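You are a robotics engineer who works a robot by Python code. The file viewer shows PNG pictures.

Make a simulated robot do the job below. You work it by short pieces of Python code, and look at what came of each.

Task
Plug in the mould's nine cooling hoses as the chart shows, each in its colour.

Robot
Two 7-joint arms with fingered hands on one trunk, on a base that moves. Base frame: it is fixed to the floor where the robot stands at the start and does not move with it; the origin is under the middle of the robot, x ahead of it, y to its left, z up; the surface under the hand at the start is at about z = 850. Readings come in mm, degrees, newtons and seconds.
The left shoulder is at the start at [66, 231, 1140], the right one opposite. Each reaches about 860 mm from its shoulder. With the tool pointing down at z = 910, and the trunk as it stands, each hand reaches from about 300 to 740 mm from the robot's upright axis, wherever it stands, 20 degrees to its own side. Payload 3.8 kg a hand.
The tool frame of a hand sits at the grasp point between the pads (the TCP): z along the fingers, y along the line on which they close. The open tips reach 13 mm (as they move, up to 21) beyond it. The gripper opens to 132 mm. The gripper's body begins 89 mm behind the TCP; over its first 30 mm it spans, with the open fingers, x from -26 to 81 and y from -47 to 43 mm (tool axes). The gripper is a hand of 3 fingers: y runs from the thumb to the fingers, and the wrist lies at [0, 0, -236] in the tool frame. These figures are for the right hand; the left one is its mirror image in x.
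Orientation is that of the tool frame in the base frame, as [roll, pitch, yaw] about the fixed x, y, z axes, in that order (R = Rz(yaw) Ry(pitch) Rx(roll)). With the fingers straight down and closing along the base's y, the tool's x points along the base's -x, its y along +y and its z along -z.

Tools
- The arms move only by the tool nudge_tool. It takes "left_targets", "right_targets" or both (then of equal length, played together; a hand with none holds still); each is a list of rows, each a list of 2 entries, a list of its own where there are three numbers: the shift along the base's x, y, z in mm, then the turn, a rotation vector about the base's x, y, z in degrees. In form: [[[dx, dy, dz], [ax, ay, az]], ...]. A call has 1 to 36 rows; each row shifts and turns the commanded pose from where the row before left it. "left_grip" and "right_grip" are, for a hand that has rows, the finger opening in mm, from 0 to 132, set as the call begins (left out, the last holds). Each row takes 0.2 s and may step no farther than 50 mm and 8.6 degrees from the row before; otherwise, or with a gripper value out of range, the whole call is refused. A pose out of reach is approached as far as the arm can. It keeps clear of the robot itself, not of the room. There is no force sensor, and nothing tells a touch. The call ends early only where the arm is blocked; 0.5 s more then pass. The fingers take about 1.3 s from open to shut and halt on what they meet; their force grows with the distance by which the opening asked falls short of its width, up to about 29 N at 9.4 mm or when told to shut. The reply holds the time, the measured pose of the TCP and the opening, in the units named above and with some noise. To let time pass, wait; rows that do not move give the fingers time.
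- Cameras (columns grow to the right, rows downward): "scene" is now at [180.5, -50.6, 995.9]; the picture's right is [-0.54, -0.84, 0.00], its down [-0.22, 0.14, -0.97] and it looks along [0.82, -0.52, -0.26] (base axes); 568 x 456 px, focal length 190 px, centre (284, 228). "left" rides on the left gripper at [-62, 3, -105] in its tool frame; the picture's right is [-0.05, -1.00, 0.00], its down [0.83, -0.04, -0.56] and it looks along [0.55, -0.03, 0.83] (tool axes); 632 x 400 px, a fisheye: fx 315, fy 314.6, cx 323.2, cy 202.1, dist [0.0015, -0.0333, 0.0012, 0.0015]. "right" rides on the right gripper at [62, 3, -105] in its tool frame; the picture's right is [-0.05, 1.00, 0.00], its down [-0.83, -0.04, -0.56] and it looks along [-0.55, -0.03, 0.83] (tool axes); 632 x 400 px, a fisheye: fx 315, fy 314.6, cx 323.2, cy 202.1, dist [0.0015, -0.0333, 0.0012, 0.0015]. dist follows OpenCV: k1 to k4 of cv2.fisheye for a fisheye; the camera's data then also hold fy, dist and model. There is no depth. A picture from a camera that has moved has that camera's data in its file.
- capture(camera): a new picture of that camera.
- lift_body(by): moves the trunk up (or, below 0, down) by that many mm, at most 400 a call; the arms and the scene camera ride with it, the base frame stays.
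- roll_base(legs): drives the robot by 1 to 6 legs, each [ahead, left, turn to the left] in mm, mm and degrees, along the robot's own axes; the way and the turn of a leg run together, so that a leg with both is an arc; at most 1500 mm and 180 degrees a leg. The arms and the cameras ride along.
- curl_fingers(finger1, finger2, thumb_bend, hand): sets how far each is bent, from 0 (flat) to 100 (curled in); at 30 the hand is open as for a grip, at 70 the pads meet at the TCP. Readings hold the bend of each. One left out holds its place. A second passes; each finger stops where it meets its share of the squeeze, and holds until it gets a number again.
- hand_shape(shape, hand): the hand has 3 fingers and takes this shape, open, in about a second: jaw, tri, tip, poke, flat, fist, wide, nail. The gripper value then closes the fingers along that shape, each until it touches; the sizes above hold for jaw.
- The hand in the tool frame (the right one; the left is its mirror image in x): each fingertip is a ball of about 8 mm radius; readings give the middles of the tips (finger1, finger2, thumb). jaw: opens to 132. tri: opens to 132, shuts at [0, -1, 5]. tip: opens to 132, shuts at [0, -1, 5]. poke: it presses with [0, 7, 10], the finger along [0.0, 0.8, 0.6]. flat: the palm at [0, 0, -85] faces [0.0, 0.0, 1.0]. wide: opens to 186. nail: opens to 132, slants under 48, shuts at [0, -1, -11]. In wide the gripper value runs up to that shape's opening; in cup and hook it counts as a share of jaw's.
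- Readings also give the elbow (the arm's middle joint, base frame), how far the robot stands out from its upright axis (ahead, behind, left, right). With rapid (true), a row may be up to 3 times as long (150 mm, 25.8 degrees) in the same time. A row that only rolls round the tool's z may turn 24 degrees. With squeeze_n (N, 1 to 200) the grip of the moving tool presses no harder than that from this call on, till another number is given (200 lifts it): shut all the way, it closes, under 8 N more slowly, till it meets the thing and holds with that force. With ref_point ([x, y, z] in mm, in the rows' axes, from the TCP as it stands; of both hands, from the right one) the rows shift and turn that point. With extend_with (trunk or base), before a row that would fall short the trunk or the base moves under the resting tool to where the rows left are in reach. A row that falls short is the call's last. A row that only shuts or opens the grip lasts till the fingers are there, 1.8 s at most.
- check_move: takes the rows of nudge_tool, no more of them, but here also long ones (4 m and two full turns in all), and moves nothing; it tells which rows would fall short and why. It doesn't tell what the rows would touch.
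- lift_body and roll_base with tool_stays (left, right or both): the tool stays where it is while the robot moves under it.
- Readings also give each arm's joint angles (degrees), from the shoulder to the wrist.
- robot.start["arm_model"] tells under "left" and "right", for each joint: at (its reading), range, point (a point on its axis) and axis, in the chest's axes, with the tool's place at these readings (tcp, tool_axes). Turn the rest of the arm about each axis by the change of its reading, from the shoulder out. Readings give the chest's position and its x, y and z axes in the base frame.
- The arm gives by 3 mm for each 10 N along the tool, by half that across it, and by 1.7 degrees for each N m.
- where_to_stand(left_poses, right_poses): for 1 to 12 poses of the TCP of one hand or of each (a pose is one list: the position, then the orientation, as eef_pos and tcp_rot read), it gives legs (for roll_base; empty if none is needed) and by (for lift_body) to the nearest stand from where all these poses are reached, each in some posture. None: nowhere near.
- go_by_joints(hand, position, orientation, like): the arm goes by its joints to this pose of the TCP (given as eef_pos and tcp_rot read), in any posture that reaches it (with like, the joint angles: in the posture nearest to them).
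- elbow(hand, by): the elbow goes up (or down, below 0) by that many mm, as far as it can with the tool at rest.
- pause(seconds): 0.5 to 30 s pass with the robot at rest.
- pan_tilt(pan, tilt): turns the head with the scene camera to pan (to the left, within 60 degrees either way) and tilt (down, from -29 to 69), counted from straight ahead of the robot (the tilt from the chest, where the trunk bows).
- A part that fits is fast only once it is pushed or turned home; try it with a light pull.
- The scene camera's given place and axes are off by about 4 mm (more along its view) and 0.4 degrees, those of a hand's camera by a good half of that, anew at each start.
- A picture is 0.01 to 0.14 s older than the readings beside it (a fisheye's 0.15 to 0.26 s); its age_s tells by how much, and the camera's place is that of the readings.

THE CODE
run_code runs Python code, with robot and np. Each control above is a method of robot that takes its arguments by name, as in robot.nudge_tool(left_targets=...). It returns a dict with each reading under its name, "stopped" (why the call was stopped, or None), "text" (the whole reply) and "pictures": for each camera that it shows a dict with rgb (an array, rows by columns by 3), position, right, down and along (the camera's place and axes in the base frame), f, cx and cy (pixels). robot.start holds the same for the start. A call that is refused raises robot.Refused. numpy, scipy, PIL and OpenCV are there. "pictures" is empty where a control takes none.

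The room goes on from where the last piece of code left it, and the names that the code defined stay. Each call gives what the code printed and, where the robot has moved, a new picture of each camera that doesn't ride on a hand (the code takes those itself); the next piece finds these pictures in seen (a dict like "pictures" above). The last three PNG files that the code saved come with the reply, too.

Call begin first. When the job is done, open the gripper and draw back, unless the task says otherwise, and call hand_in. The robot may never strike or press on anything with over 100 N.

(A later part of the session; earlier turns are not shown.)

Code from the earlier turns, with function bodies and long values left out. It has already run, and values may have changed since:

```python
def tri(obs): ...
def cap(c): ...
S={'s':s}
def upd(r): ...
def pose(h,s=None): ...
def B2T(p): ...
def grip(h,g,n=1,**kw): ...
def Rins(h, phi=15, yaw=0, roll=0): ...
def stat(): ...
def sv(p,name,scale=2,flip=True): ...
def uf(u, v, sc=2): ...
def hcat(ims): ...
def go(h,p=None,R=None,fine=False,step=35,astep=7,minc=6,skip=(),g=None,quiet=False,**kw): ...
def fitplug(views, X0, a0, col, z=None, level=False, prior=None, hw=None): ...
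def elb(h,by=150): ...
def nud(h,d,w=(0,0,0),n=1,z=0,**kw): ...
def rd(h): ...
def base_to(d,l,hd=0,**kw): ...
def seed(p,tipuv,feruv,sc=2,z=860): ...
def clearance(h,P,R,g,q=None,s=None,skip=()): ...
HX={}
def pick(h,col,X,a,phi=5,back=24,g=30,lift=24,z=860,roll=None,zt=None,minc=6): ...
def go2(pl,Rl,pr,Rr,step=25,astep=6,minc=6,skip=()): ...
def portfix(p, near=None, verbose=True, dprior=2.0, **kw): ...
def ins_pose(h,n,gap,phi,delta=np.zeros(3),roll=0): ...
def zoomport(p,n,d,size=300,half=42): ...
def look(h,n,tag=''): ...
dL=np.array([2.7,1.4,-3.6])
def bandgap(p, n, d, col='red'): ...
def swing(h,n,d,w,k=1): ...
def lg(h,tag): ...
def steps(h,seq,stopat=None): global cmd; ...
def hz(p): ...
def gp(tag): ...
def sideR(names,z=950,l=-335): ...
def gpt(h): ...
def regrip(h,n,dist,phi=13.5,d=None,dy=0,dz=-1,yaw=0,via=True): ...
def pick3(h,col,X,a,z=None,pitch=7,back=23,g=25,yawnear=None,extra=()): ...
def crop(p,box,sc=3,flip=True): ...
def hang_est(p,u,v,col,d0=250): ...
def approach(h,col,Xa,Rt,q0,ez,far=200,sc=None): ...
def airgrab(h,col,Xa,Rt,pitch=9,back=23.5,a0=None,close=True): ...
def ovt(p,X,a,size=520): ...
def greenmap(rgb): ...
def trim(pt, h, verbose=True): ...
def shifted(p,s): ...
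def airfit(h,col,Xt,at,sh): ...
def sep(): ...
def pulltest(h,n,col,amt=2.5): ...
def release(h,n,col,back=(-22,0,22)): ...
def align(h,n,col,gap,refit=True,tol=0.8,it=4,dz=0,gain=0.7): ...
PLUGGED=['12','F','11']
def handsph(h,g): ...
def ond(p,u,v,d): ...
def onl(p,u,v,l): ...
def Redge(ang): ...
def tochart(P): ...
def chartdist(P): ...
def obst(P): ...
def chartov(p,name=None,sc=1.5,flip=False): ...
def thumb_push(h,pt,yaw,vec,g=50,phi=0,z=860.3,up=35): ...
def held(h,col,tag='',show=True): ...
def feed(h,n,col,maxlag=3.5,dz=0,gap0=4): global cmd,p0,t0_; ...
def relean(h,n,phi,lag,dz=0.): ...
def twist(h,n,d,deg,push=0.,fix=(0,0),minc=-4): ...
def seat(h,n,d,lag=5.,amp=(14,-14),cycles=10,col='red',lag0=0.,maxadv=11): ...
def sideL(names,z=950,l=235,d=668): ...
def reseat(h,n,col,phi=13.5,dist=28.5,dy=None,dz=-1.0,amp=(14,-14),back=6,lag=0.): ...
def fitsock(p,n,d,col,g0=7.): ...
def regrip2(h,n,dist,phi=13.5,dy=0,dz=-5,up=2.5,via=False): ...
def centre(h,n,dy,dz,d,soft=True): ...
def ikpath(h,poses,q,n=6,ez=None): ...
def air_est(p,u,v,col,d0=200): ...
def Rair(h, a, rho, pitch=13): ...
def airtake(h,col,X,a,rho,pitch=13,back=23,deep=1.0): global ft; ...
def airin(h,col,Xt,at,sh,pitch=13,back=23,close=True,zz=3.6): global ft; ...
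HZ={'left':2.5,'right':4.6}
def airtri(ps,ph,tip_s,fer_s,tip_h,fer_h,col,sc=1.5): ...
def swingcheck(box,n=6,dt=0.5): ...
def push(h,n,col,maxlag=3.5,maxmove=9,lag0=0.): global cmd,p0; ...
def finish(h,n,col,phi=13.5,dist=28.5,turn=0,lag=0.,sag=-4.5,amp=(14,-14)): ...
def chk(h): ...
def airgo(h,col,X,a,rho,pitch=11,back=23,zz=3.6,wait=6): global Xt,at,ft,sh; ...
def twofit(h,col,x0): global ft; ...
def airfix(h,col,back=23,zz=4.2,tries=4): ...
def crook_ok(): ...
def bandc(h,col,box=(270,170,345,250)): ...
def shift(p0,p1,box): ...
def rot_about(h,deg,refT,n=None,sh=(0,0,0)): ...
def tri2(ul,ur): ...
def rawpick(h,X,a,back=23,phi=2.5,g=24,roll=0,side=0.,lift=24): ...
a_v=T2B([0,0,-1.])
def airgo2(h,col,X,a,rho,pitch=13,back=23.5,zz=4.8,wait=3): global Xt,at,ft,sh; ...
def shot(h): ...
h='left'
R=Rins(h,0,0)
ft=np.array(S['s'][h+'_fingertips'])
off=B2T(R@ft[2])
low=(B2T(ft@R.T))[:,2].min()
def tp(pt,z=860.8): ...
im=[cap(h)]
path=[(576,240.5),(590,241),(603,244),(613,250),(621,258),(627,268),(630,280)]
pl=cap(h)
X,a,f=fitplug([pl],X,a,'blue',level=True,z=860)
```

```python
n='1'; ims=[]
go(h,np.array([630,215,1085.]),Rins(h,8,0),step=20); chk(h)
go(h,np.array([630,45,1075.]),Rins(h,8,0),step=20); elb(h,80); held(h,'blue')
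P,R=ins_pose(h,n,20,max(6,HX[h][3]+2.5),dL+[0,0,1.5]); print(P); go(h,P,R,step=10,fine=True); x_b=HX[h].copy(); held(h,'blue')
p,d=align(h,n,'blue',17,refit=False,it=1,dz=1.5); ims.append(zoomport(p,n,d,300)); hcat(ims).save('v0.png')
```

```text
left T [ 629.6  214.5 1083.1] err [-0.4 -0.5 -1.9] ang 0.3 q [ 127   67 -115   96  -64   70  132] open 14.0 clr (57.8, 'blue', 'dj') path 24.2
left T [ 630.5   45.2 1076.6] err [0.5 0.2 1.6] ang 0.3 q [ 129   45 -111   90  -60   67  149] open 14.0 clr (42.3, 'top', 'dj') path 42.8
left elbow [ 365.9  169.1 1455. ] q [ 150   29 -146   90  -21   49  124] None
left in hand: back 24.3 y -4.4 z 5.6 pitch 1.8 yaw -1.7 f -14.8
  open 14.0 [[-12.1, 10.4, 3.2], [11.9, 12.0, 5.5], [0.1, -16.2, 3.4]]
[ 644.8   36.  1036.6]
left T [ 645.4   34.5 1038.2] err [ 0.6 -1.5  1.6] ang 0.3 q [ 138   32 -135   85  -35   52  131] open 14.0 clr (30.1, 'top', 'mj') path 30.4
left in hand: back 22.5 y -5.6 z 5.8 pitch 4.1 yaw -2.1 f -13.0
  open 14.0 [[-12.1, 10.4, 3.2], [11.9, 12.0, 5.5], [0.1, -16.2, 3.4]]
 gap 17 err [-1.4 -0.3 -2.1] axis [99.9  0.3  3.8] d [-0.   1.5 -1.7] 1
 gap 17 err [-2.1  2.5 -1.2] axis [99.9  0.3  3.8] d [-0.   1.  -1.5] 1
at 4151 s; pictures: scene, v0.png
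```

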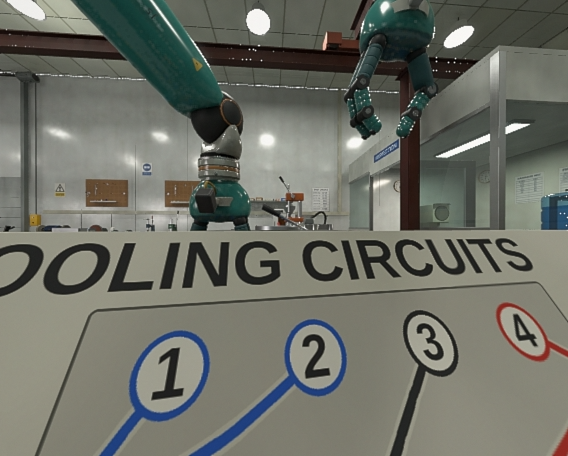

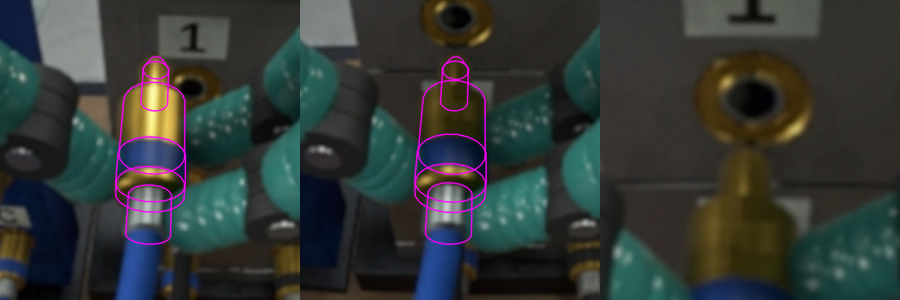

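```python
HX[h]=np.array([23.7,-5.1,5.6,3.0,-1.9]); ims=[]
lag,g_,d=feed(h,n,'blue',dz=0.2,gap0=3); hcat(ims).save('v0.png'); rd(h)
```

```text
gap 3 err [-15.    2.1   1.1] axis [99.8  0.   5.8] d [-0.   0.7 -1.5] 1
 gap 3 err [1.5 0.9 1.7] axis [99.8  0.   5.8] d [-0.   0.7 -1.7] 1
 gap 3 err [ 0.2 -0.9 -2.2] axis [99.8  0.   5.8] d [0.  1.  0.7] 1
 gap 3 err [ 0.  -1.9  1. ] axis [99.8  0.   5.8] d [-0.   2.2 -1.2] 1
 gap 3 err [0.3 1.9 1.5] axis [99.8  0.   5.8] d [-0.   0.5 -1. ] 1
depth/lag -2.2/1.6 1.7/-0.3 3.0/0.4 5.2/0.2 6.2/1.1 9.4/-0.1 9.9/1.4
no sockets
fed grasp pt - port [-29.9  -2.5  -2.3] lean 6.0 open 13.9 [[-12.1, 10.4, 3.2], [11.9, 12.0, 5.5], [0.1, -16.2, 3.4]]
bandgap 9.9 [(3.8, 'top', 'mj'), (10.5, 'mould', 'tip')]
left [ 671.6   36.  1038.3] [-179.9, -6.0, -22.6] open 13.9 [[-12.1, 10.4, 3.2], [11.9, 12.0, 5.5], [0.1, -16.2, 3.4]]
at 4161 s; pictures: scene, v0.png
```

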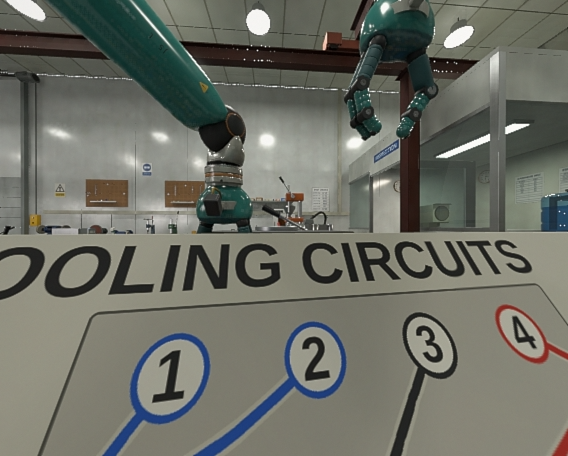

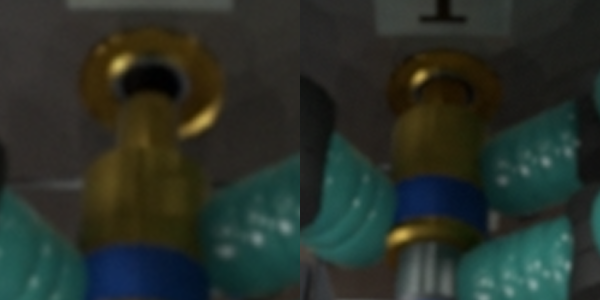

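```python
if 'portfix0' not in globals(): portfix0=portfix
DFIX=np.array([2.7,1.3,-2.0])
def portfix(p,n,verbose=True,**kw):
    if DFIX is not None: return DFIX.copy(),[0]
    return portfix0(p,n,verbose=verbose,**kw)
ims=[]; g0=gpt(h); cmd=lag; out=[]
nud(h,[0,0,0.8],n=1)
for i in range(5):
    m=(gpt(h)-g0)[0]
    if cmd-m>3.6 or m>3.6: break
    nud(h,[1.3,0,0],z=1); cmd+=1.3; m=(gpt(h)-g0)[0]; out.append('%.1f/%.1f'%(m,cmd-m))
lag=cmd-(gpt(h)-g0)[0]; print(out); g_,p,d=look(h,n); print('bandgap %.1f'%bandgap(p,n,d,'blue')); hcat(ims).save('v0.png')
```

```text
['0.5/3.1', '2.6/2.3', '3.7/2.5']
 grasp pt - port [-28.9  -3.5  -0.2] lean 6.0 open 13.9 [[-12.1, 10.4, 3.2], [11.9, 12.0, 5.5], [0.1, -16.2, 3.4]]
bandgap 8.8
at 4164 s; pictures: scene, v0.png
```

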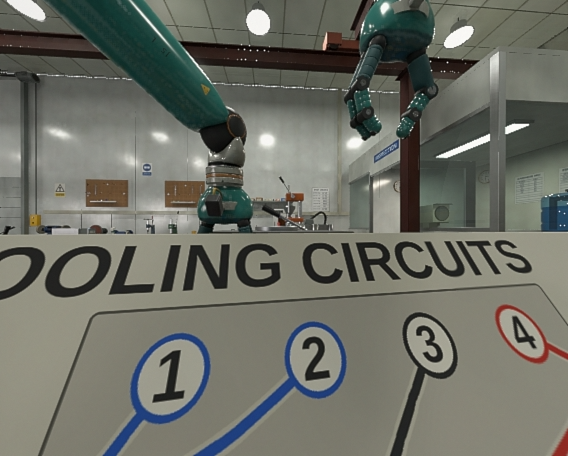

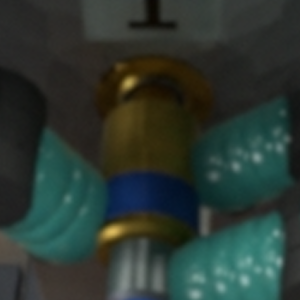

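```python
ims=[]; nud(h,[-lag+0.6,0,0]); grip(h,26,n=3); nud(h,[-10,0,8],n=3); elb(h,60)
g_,p,d=look(h,n,'open'); print('bandgap %.1f'%bandgap(p,n,d,'blue'))
p,d=regrip2(h,n,29.5,phi=15.5,dy=-2.0,dz=-1.8,up=0,via=False); hcat(ims).save('v0.png')
```

```text
left elbow [ 406.8  179.2 1407.3] q [ 137   28 -138   78  -29   55  125] None
open grasp pt - port [-38.8  -3.5   9.4] lean 6.2 open 25.9 [[-12.0, 21.1, 4.2], [11.8, 20.5, 6.2], [-1.1, -21.9, 4.2]]
bandgap 7.7
soft grasp pt - port [-29.3  -3.1  -1.7] lean 15.6 open 11.3 [[-12.3, 11.0, 5.8], [12.3, 14.2, 6.1], [-0.2, -16.0, 3.6]]
gripped grasp pt - port [-29.8  -1.2  -1.6] lean 15.6 open 11.7 [[-12.0, 9.8, 3.8], [12.4, 13.1, 5.4], [0.2, -13.8, 3.1]]
at 4179 s; pictures: scene, v0.png
```

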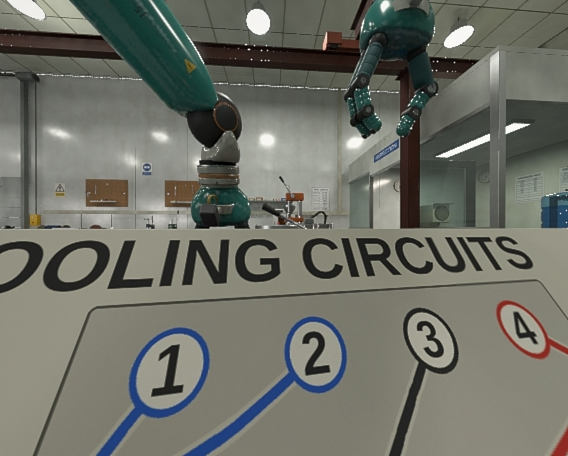

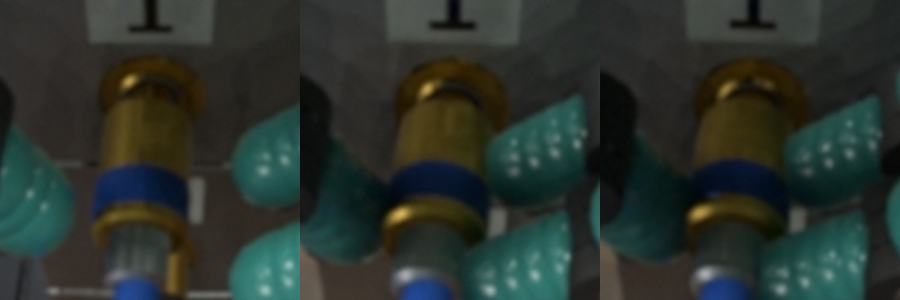

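```python
ims=[]; nud(h,[0.5,-2.5,1.0],n=2,z=1); look(h,n,'level')
adv=seat(h,n,None,col='blue',maxadv=9.5,lag0=0.5,cycles=12)
g_,p,d=look(h,n); print('bandgap %.1f'%bandgap(p,n,d,'blue'),clearance(h,*pose(h),12,S['s'][h+'_joint angles'],S['s'],('table',))[:2]); hcat(ims).save('v0.png')
```

```text
level grasp pt - port [-29.9  -2.7  -1.3] lean 15.4 open 11.6 [[-12.0, 9.8, 3.8], [11.7, 13.1, 4.7], [-0.2, -15.0, 4.1]]
pushed 1.6 2.2(0.2,0.1) 3.9(-1.0,1.2) 7.3(-0.4,1.3) 7.0(0.3,1.3) 6.5(-0.9,1.0) end 8.0 lag 4.0
 grasp pt - port [-22.2  -3.8   0.8] lean 15.4 open 12.2 [[-12.0, 9.7, 3.7], [11.8, 13.0, 4.8], [-0.3, -14.8, 3.6]]
bandgap 0.5 [(-0.2, 'mould', 'tip'), (0.3, 'top', 'mj')]
at 4194 s; pictures: scene, v0.png
```

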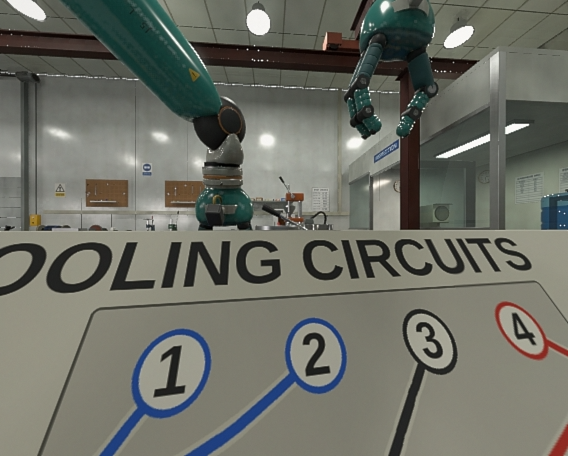

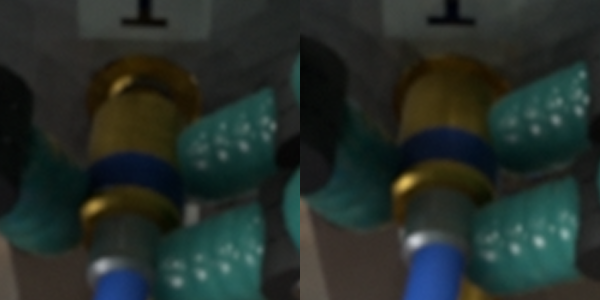

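```python
ims=[]; grip(h,26,n=4); nud(h,[-4,0,0],n=2)
p,d=regrip2(h,n,24.3,phi=16,dy=-2.8,dz=0.2,up=0); print('bandgap %.1f'%bandgap(p,n,d,'blue'))
adv=seat(h,n,None,lag=5.5,col='blue',maxadv=3.2,lag0=0.0,cycles=5,amp=(12,-12))
g_,p,d=look(h,n); print('bandgap %.1f'%bandgap(p,n,d,'blue')); pulltest(h,n,'blue'); DFIX=None; p=release(h,n,'blue'); PLUGGED.append('1'); hcat(ims).save('v0.png')
```

```text
soft grasp pt - port [-24.9  -3.3  -0.6] lean 15.8 open 13.0 [[-12.0, 8.8, 5.9], [11.9, 14.0, 4.7], [0.6, -17.9, 4.0]]
gripped grasp pt - port [-23.2  -3.6  -0.2] lean 16.0 open 11.5 [[-12.3, 8.5, 4.8], [12.1, 12.3, 5.6], [-0.1, -16.4, 3.6]]
bandgap 0.1
pushed 0.6 -0.8(-0.5,-0.7) 1.1(-0.4,0.4) 1.0(-0.0,-1.1) -0.2(-0.2,1.0) 0.6(-0.7,0.1) end 0.3 lag 6.3
 grasp pt - port [-23.2  -3.    0.4] lean 15.8 open 11.4 [[-12.3, 8.5, 4.8], [12.0, 13.1, 5.1], [-0.3, -14.9, 3.6]]
bandgap 0.2
pull: moved -0.2 of 2.5 bandgap 0.1
no sockets
released: bandgap -2.4
at 4224 s; pictures: scene, v0.png
```

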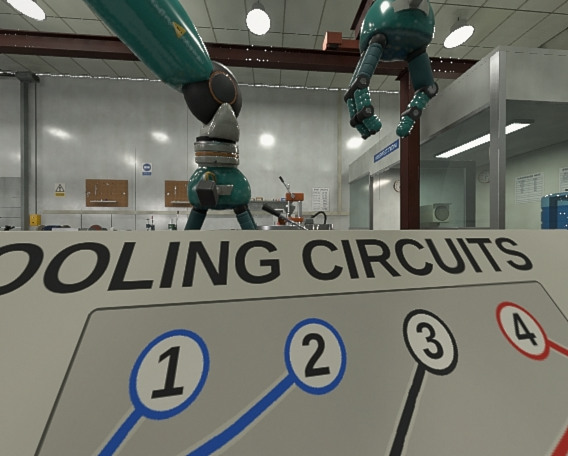

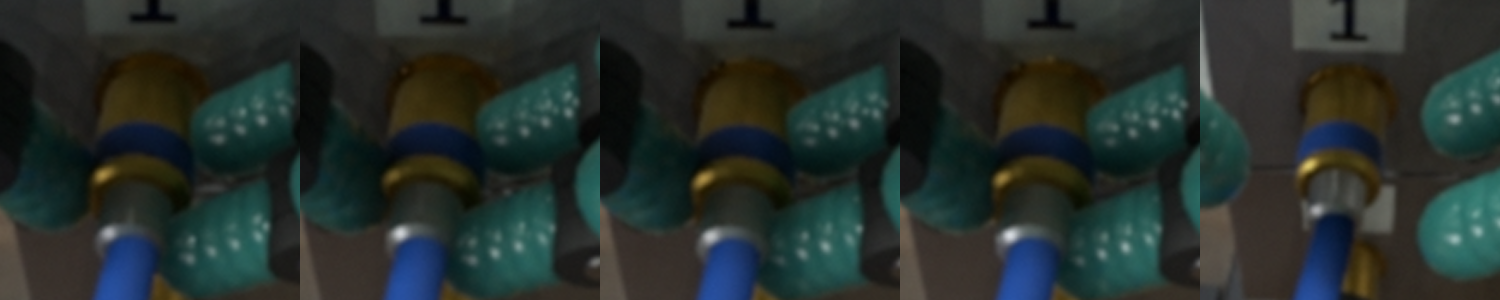

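```python
nud(h,[-12,0,45],n=3); go(h,np.array([590,160,1260.]),Rins(h,10,0),step=35,g=30)
base_to(120,-560,0); base_to(-40,-500,0); stat()
ps=cap('scene'); sv(ps,'s.png',2,flip=False)
```

```text
left T [ 594.9  160.1 1260.9] err [4.9 0.1 0.9] ang 0.4 q [ 152   61 -121   87  -46   84  129] open 31.2 clr (165.0, 'top', 'tip') path 35.7
base [ 121.  -540.6    0.7] None
base [ -35.2 -498.4    0.4] None
t 4233.6 base [ -35.2 -498.4    0.4] chest [ -48.4 -500.6 1181.8]
  left [ 425.  -311.8 1259.1] q [152.4, 61.0, -121.0, 86.8, -46.5, 84.4, 129.6] elbow [ 147.4 -134.9 1459. ] open 31.2 clear 386
  right [ 422.3 -671.2 1258.2] q [152.1, 60.9, -119.0, 88.4, -47.2, 84.8, 134.1] elbow [ 151.3 -861.6 1461.8] open 29.5 clear 536
at 4234 s; pictures: scene, s.png
```

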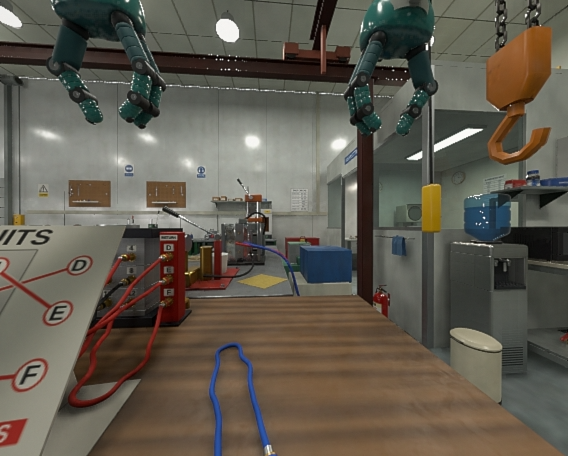

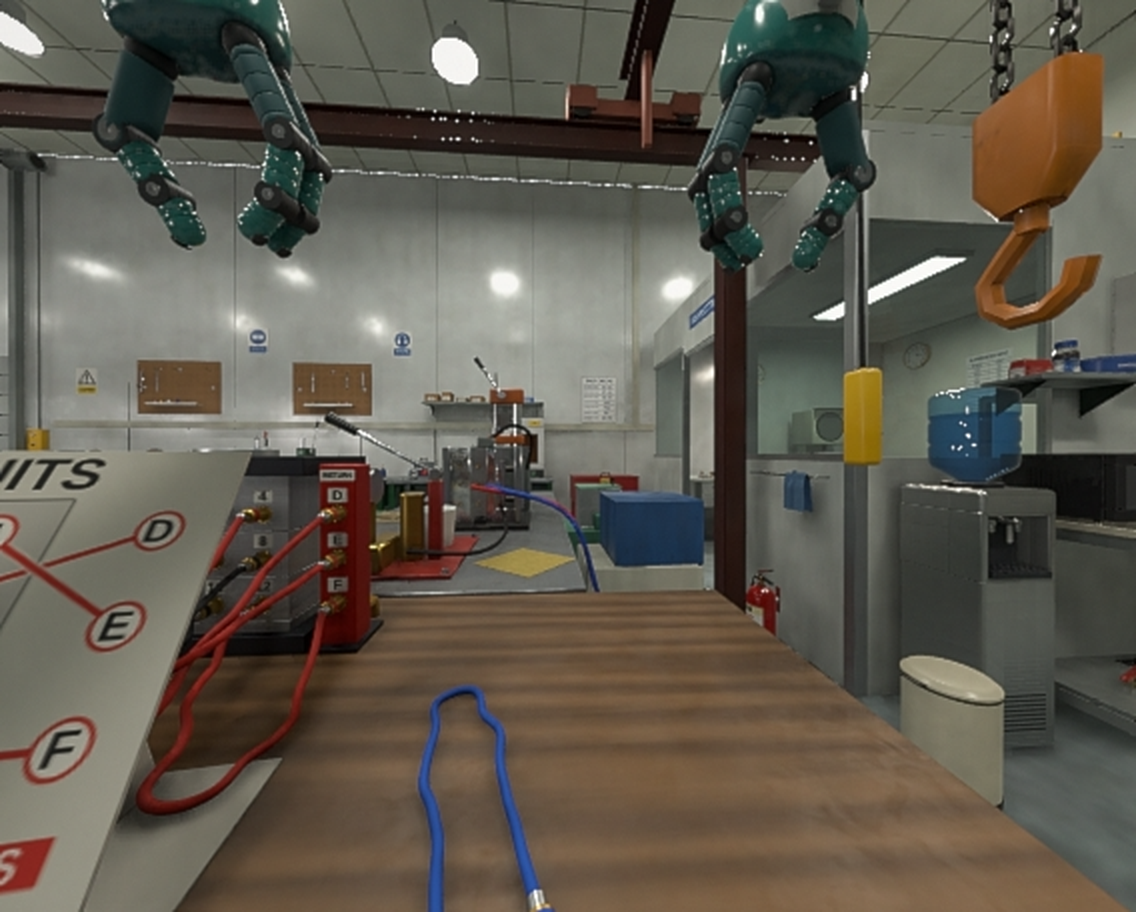

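```python
h='right'
go(h,np.array([420,-560,1100.]),Rins(h,0,90),step=30,astep=8,g=28); go(h,np.array([385,-505,960.]),Rins(h,0,188),step=20,astep=8); elb(h,60)
upd(robot.pause(seconds=0.7)); pr=cap(h); sv(pr,'r.png',2)
```

```text
right T [ 417.6 -558.2 1098.5] err [-2.4  1.8 -1.5] ang 0.3 q [ 128   46 -102   91  -56   78   61] open 27.8 clr (146.0, 'other mj', 'wrist') path 146.2
right T [ 385.6 -508.   961.1] err [ 0.6 -3.   1.1] ang 0.4 q [111  37 -96  98 -75  71 -19] open 27.6 clr (96.2, 'table', 'tip') path 95.0
right elbow [ 281.  -742.8 1347.6] q [ 124   34 -114   97  -60   57  -26] None
at 4241 s; pictures: scene, r.png
```

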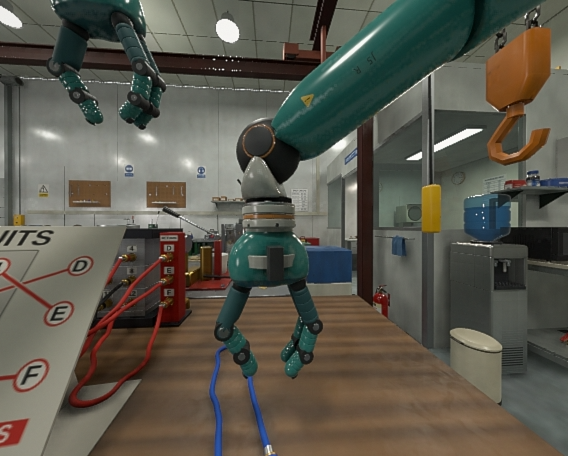

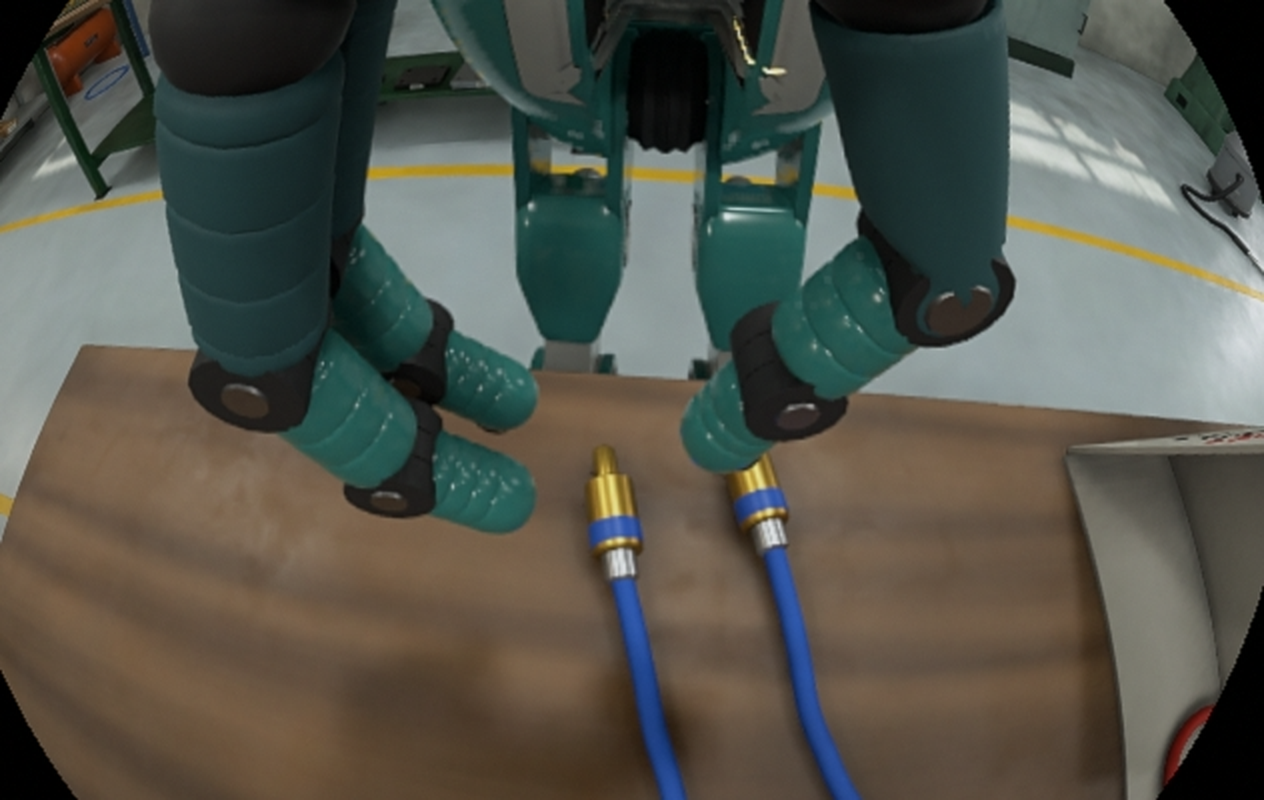

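```python
X,a,f=fitplug([pr],*seed(pr,(603,448),(623,577),2),'blue',level=True,z=860); print(B2T(X),B2T(a)*100,f)
HZ[h]=4.8; ims=[]
pick(h,'blue',X,a,phi=3.5,back=23,g=25)
```

```text
[ 348.8 -515.7  860. ] [-97.4 -22.7   0. ] -10.333043683123686
plug [ 350.1 -516.9  860. ] [-97.7 -21.5   0. ] -14.7
aim [ 372.6 -512.2  864.7] -167.6 3.75
right T [ 372.4 -511.6  868.6] err [-0.2  0.6 -0.1] ang 0.4 q [ 116   25 -118   93  -65   53  -27] open 25.2 clr (34.2, 'table', 'md') path 34.0
tips z [861.4 863.1 860.6]
pressed tips z [859.7 861.5 860.1]
right [ 371.7 -507.6  864.4] [177.1, 3.2, -8.2] open 14.0 [[12.2, 10.8, 4.9], [-11.6, 13.0, 5.8], [-0.7, -13.7, 2.8]]
right [ 371.5 -509.5  883. ] [176.6, 3.5, -8.4] open 13.9 [[12.2, 10.8, 4.9], [-11.5, 13.9, 5.4], [-0.7, -13.7, 2.8]]
right in hand: back 23.9 y 4.0 z 4.9 pitch 3.2 yaw -1.5 f -15.4
at 4260 s; pictures: scene, v0.png
```

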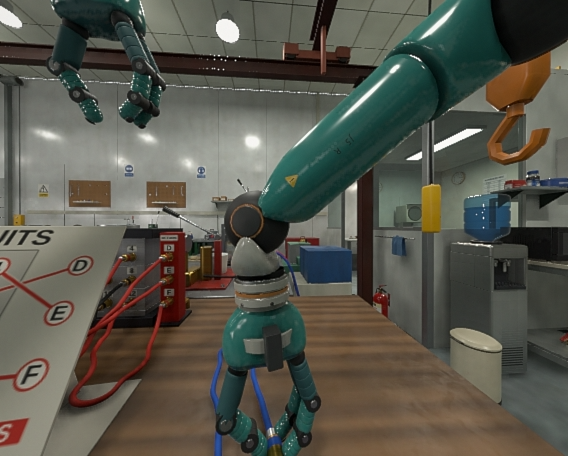

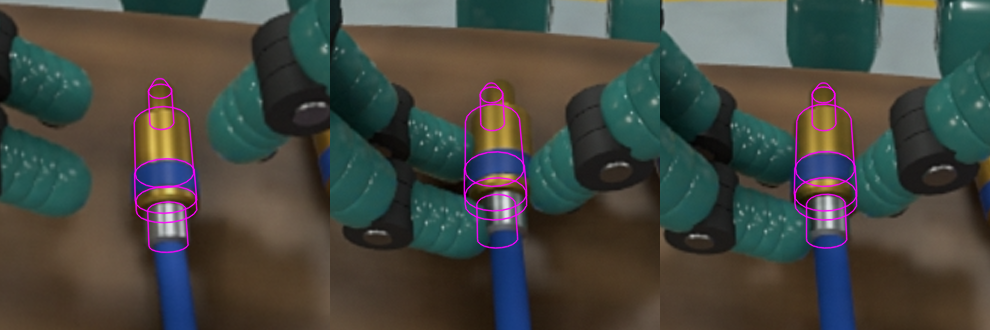

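```python
go(h,np.array([480,-550,1080.]),Rins(h,5,190),step=16); chk(h)
go(h,np.array([520,-570,1260.]),Rins(h,15,110),step=12,astep=5); chk(h)
go(h,np.array([520,-590,1400.]),Rins(h,35,15),step=9,astep=5); chk(h)
base_to(132,-545,0,tool_stays='right'); chk(h)
go(h,np.array([600,-625,1465.]),Rins(h,45,8),step=6,astep=3); chk(h); rd(h)
ps=cap('scene'); sv(ps,'s.png',1.5,flip=False)
```

```text
right T [ 481.2 -551.7 1080.5] err [ 1.2 -1.7  0.5] ang 0.2 q [ 124   35 -108   66  -49   84  -53] open 13.6 clr (146.3, 'other mj', 'wrist') path 42.6
Traceback (most recent call last):
  File "code411", line 2, in <module>
    go(h,np.array([520,-570,1260.]),Rins(h,15,110),step=12,astep=5); chk(h)
    ~~^^^^^^^^^^^^^^^^^^^^^^^^^^^^^^^^^^^^^^^^^^^^^^^^^^^^^^^^^^^^^
  File "code26", line 54, in go
    if 'would fall short' in t: raise RuntimeError(t)
                                ^^^^^^^^^^^^^^^^^^^^^
RuntimeError: right hand would fall short: row 17 (row 17: joint 6 at its end (1 is at the shoulder); short by 11.0 mm and 4.0 degrees; the last pose is in reach with the trunk moved by -50.0 mm; with extend_with the robot looks for a place from which the rows are in reach)
right fingertips at the last pose, as now bent (base frame): [[276.0, -726.0, 1252.0], [273.0, -703.0, 1258.0], [301.0, -716.0, 1257.0]]
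at 4264 s; pictures: scene
```

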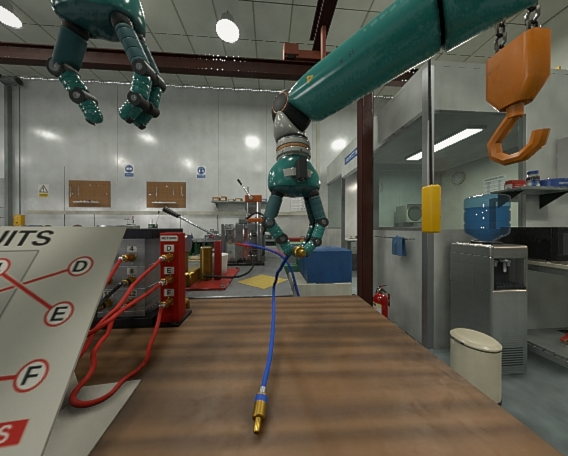

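```python
base_to(60,-530,0,tool_stays='right'); chk(h)
go(h,np.array([550,-570,1200.]),Rins(h,15,80),step=12,astep=6); chk(h)
go(h,np.array([550,-590,1380.]),Rins(h,38,12),step=9,astep=4); chk(h)
base_to(132,-545,0,tool_stays='right'); chk(h)
go(h,np.array([600,-625,1465.]),Rins(h,45,8),step=6,astep=3); chk(h); rd(h)
ps=cap('scene'); sv(ps,'s.png',1.5,flip=False)
```

```text
base [  52.6 -528.8    0.5] None
right T [ 550.1 -569.6 1200.9] err [0.1 0.4 0.9] ang 0.2 q [ 144   44 -124   76  -25   71   48] open 13.5 clr (157.9, 'other mj', 'box') path 112.4
right T [ 551.5 -592.3 1379.3] err [ 1.5 -2.3 -0.7] ang 0.2 q [ 158   54 -107   84  -60   74  135] open 13.3 clr (162.2, 'other palm', 'mj') path 145.6
base [ 139.6 -547.1    0.3] None
right T [ 600.4 -625.8 1464. ] err [ 0.4 -0.8 -1. ] ang 0.1 q [156  56 -90  78 -72  88 140] open 13.3 clr (168.3, 'other wrist', 'mj') path 151.1
right [ 600.4 -625.8 1464. ] [179.9, 45.0, 167.2] open 13.3 [[12.2, 10.8, 4.9], [-11.5, 13.9, 5.4], [0.4, -14.5, 1.5]]
at 4283 s; pictures: scene, s.png
```

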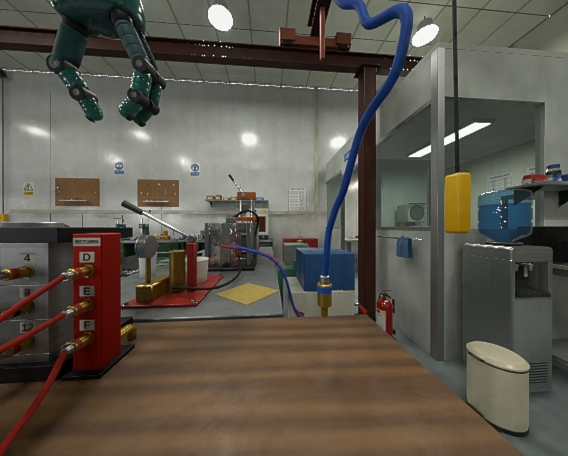

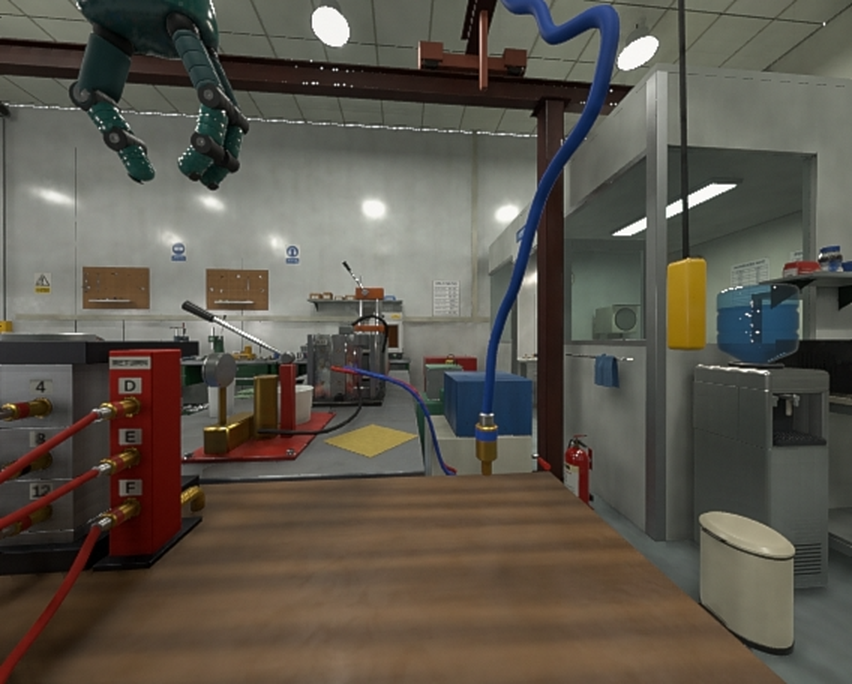

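```python
Rl=Rair('left',a_v,-62,11)
go('left',np.array([600,-440,1140.]),Rins('left',-22,-5,-25),g=32,step=25); elb('left',120)
go('left',np.array([585,-540,1065.]),Rl,step=14,astep=5); elb('left',100); chk('right')
upd(robot.pause(seconds=3)); ps=cap('scene'); ph=cap('left'); sv(ph,'l.png',1.5); crop(ps,(270,250,370,340),6,flip=False).save('s.png'); rd('right')
```

```text
left T [ 600.1 -440.9 1139.9] err [ 0.1 -0.9 -0.1] ang 0.3 q [ 124   50 -109   67  -23   94  113] open 31.9 clr (147.0, 'red', 'mj') path 146.5
left elbow [ 417.4 -280.2 1406.6] q [ 138   38 -146   65    5   90   93] None
left T [ 583.  -540.2 1065.8] err [-2.  -0.2  0.8] ang 0.1 q [ 108   45 -122   73   27   79  147] open 31.9 clr (28.7, 'red', 'fore') path 29.8
left elbow [ 469.5 -251.7 1292.1] q [ 115   38 -139   72   41   85  138] None
right [ 600.  -625.7 1463.7] [-179.9, 45.0, 167.4] open 13.4 [[12.2, 10.8, 4.9], [-11.5, 13.9, 5.4], [0.4, -14.5, 1.5]]
at 4297 s; pictures: scene, l.png, s.png
```

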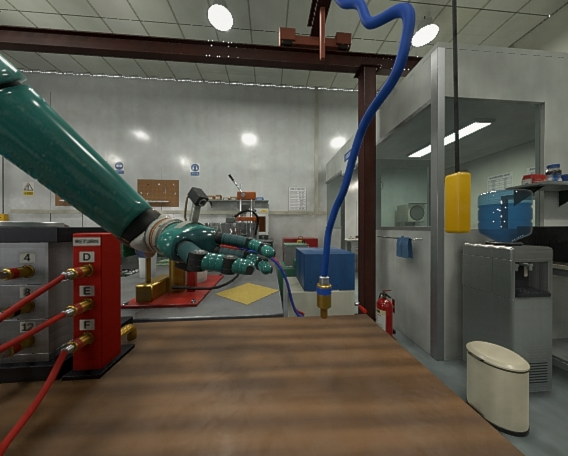

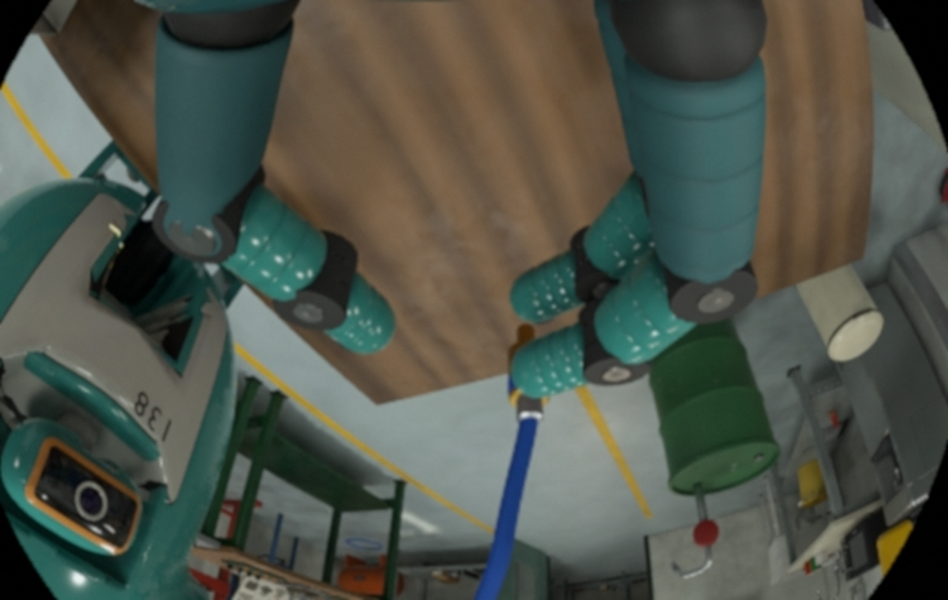

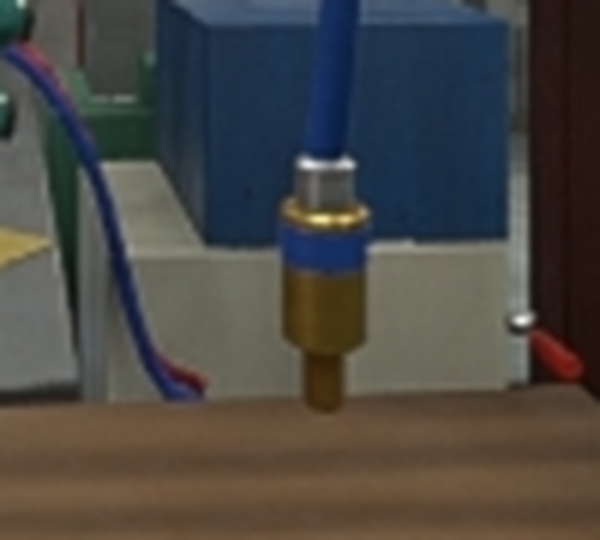

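```python
X,e=tri([(ps,270+326/6,250+163/6),(ph,*uf(530,415,1.5))]); print(B2T(X),e)
a=a_v.copy(); X=X+35*a
x=airgo2('left','blue',X,a,-62,pitch=10.5,back=23.5,zz=4.6,wait=2); chk('right'); rd('right')
```

```text
[ 571.1 -624.7 1046.4] [1.0, 1.9]
left T [ 589.7 -590.7 1040.9] err [ 0.3 -0.3 -1.2] ang 0.3 q [ 107   35 -126   67   34   79  144] open 31.9 clr (54.7, 'chart', 'fore') path 35.8
trim -0.5 -0.5 0.87
tool [23.5 -0.9 44.2] [11.4 -0.7] -15.09812810546982
off [ 0.7 -0.4  0.6] [10.7 -0.3] -14.3
NOT CLOSED
left [ 574.3 -621.  1035.8] [179.4, 79.6, 40.6] open 12.5 [[-12.5, 13.6, 5.1], [12.4, 16.4, 5.0], [0.8, -14.0, 4.7]]
left in hand: back 23.7 y -1.0 z 5.4 pitch 11.2 yaw -3.1 f -13.4
right [ 600.  -625.7 1463.7] [-179.9, 45.0, 167.3] open 13.4 [[12.2, 10.8, 4.9], [-11.5, 13.9, 5.4], [0.4, -14.5, 1.5]]
at 4309 s; pictures: scene, v1.png, v0.png
```

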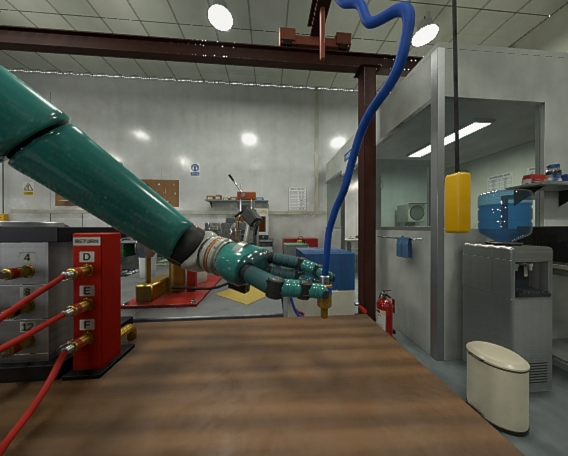

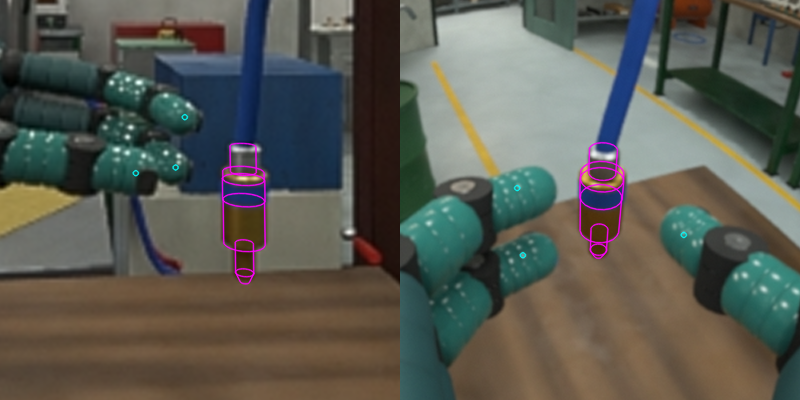

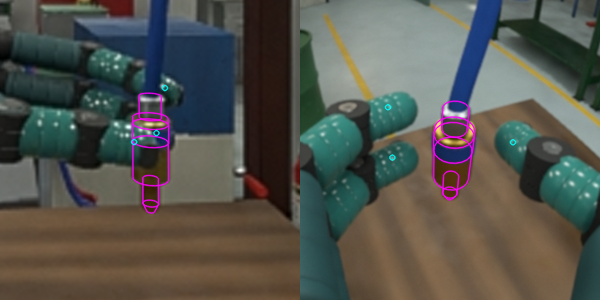

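```python
grip('left',0,n=4,squeeze_n=200); HZ['left']=5.2; ims=[]; held('left','blue')
go2(np.array([595,-500,1120.]),Rins('left',-25,-5,-25),np.array([610,-650,1430.]),Rins('right',38,8),step=16,astep=5)
elb('left',120); chk('left'); chk('right')
go2(np.array([600,-400,1330.]),Rins('left',22,-8),np.array([600,-680,1340.]),Rins('right',22,8),step=16,astep=5)
held('left','blue'); held('right','blue'); hcat(ims).save('v0.png')
```

```text
left in hand: back 23.8 y -0.3 z 5.3 pitch 12.9 yaw -2.7 f -11.0
  open 11.6 [[-12.7, 12.6, 5.0], [12.0, 15.2, 5.4], [-0.1, -12.0, 3.0]]
left T [ 596.8 -500.2 1119.4] q [ 128   38 -124   63   -9   90  108] open 11.7 clr (167.7, 'chart', 'upper')
right T [ 609.2 -649.4 1430.6] q [152  58 -90  78 -69  90 136] open 13.4 clr (202.9, 'other fore', 'dj')
left elbow [ 437.3 -313.  1382.6] q [ 133   33 -138   62    3   90  100] None
left T [ 598.2 -400.5 1331.8] q [ 153   62 -107   86  -54   86  130] open 11.7 clr (172.7, 'other mj', 'mj')
right T [ 599.5 -678.8 1341.4] q [144  60 -91  83 -62  94 135] open 13.3 clr (172.7, 'other mj', 'mj')
left in hand: back 22.8 y -2.5 z 5.7 pitch 17.6 yaw -1.5 f -10.3
  open 11.7 [[-12.7, 12.6, 5.0], [12.0, 15.2, 5.4], [-0.1, -12.0, 3.0]]
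right in hand: back 24.3 y 1.9 z 5.4 pitch 1.7 yaw -3.6 f -12.0
  open 13.3 [[12.2, 10.8, 4.9], [-11.5, 13.9, 5.4], [0.4, -14.5, 1.5]]
at 4320 s; pictures: scene, v0.png
```

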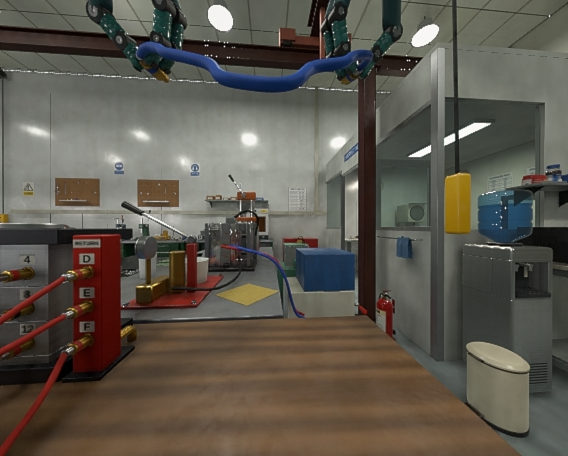

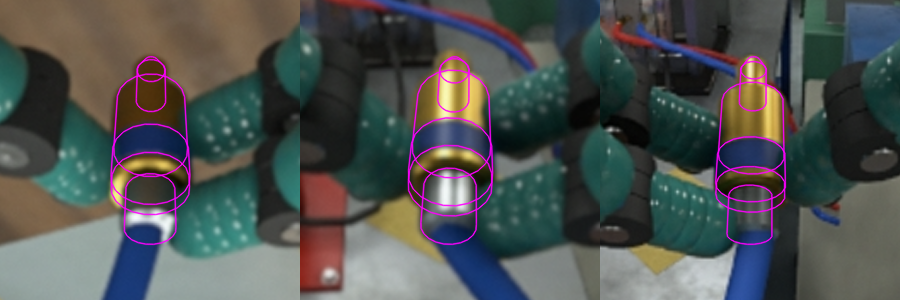

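```python
HX['left']=np.array([23.5,-1.5,5.4,15,-2])
base_to(136,20,0); chk('left'); chk('right')
go2(np.array([636,190,1200.]),Rins('left',17,-6),np.array([634,-100,1210.]),Rins('right',10,8),step=18,astep=4)
elb('left',100); elb('right',100)
go2(np.array([634,140,1070.]),Rins('left',16,0),np.array([622,-80,1110.]),Rins('right',6,10),step=16,astep=4)
elb('left',100)
ims=[]; held('left','blue'); held('right','blue'); hcat(ims).save('v0.png'); sv(cap('left'),'l.png',1.5)
```

```text
base [131.5  -6.7   1.1] None
left T [ 636.3  191.1 1199.7] q [ 138   64 -111   92  -61   74  129] open 11.7 clr (106.1, 'blue', 'tip')
right T [ 634.6  -98.8 1210.8] q [129  51 -95  80 -61  88 136] open 13.3 clr (98.3, 'top', 'tip')
left elbow [ 295.6  319.3 1486.1] q [ 157   52 -145   91  -35   58  114] None
right elbow [ 325.5 -235.4 1490.6] q [ 156   36 -146   79  -20   67  111] None
left T [ 637.5  140.1 1065.5] q [ 146   51 -132  103  -59   50  146] open 11.6 clr (39.8, 'top', 'dj')
right T [ 627.4  -79.5 1104.6] q [ 150   41 -135   90  -35   60  124] open 13.0 clr (47.9, 'top', 'tip')
left elbow [ 363.   279.7 1447.8] q [ 153   44 -144  103  -45   41  137] None
left in hand: back 23.6 y -1.6 z 5.5 pitch 17.6 yaw -1.3 f -9.4
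  open 11.6 [[-12.7, 12.6, 5.0], [12.0, 15.2, 5.4], [-0.1, -12.0, 3.0]]
right in hand: back 22.8 y 1.6 z 5.1 pitch 1.2 yaw -3.7 f -15.3
  open 13.0 [[12.2, 10.8, 4.9], [-12.3, 13.2, 4.9], [0.4, -13.2, 2.3]]
at 4337 s; pictures: scene, v0.png, l.png
```

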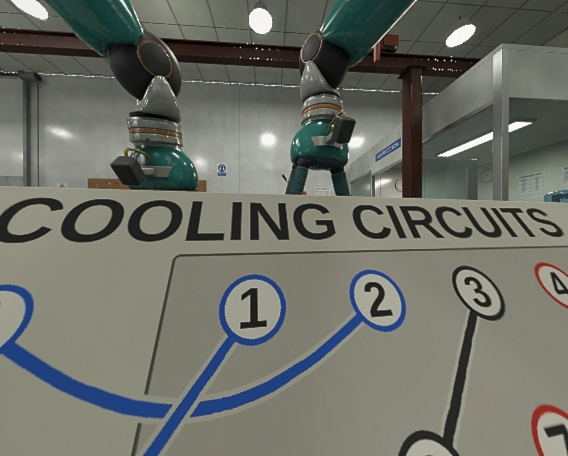

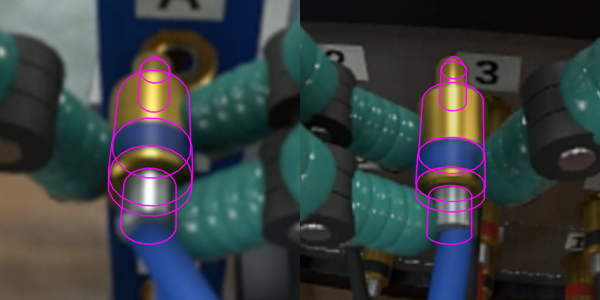

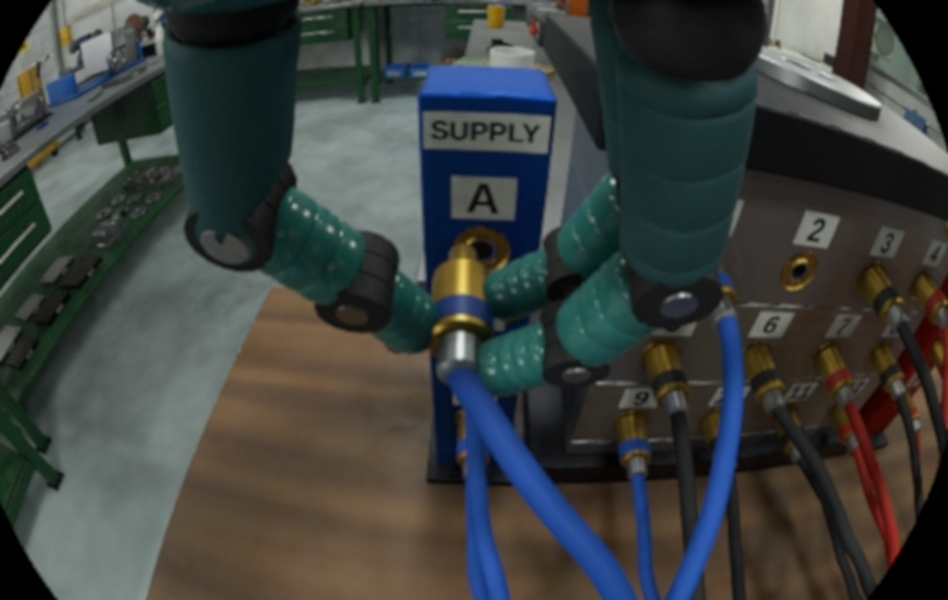

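```python
h='left'; n='A'; HX[h]=np.array([23.6,-1.6,5.2,16.8,-1.5])
P,R=ins_pose(h,n,20,17.3,dL+[0,0,1]); print(P); go(h,P,R,step=10,fine=True)
ims=[]; p,d=align(h,n,'blue',17,refit=False,it=1,dz=0.5); ims.append(zoomport(p,n,d,300))
lag,g_,d=feed(h,n,'blue',dz=0.5); hcat(ims).save('v0.png'); rd(h); chk('right')
```

```text
[ 644.5  132.8 1038. ]
left T [ 645.3  132.9 1038.3] err [0.8 0.1 0.3] ang 0.2 q [ 149   46 -139  104  -56   41  145] open 11.6 clr (36.1, 'blue', 'tip') path 36.9
 gap 17 err [ 0.4 -2.8 -3.8] axis [100.    0.3   0.9] d [0.  4.2 0.7] 1
 gap 17 err [-1.6  2.4  2.4] axis [100.    0.1   0.9] d [ 1.3  1.  -2.5] 2
 gap 4 err [-14.4   2.5   2.4] axis [100.    0.3   0.9] d [ 1.2  1.  -2.5] 2
no sockets
 gap 4 err [ 2.2  0.4 -1.4] axis [100.    0.3   1.1] d [0. 0. 0.] 0
 gap 4 err [ 0.7 -3.4 -0.3] axis [100.    0.3   1.1] d [ 0.   5.2 -0. ] 1
no sockets
 gap 4 err [ 0.5  4.  -0.7] axis [100.    0.3   1.1] d [0. 0. 0.] 0
 gap 4 err [ 0.1 -3.5  1. ] axis [100.    0.1   1.1] d [ 0.   4.9 -0.8] 1
depth/lag -1.7/-0.2 -0.6/0.7 1.1/1.0 2.2/1.9 3.9/2.2 4.0/3.5 4.0/4.7
no sockets
fed grasp pt - port [-34.8  -1.2   0.8] lean 17.0 open 11.6 [[-12.7, 12.6, 5.0], [12.0, 15.2, 5.4], [-0.1, -12.0, 3.0]]
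bandgap 10.7 [(15.5, 'blue', 'tip'), (16.8, 'top', 'md')]
left [ 665.9  131.3 1041.2] [-179.9, -17.0, -22.1] open 11.6 [[-12.7, 12.6, 5.0], [12.0, 15.2, 5.4], [-0.1, -12.0, 3.0]]
at 4354 s; pictures: scene, v0.png
```

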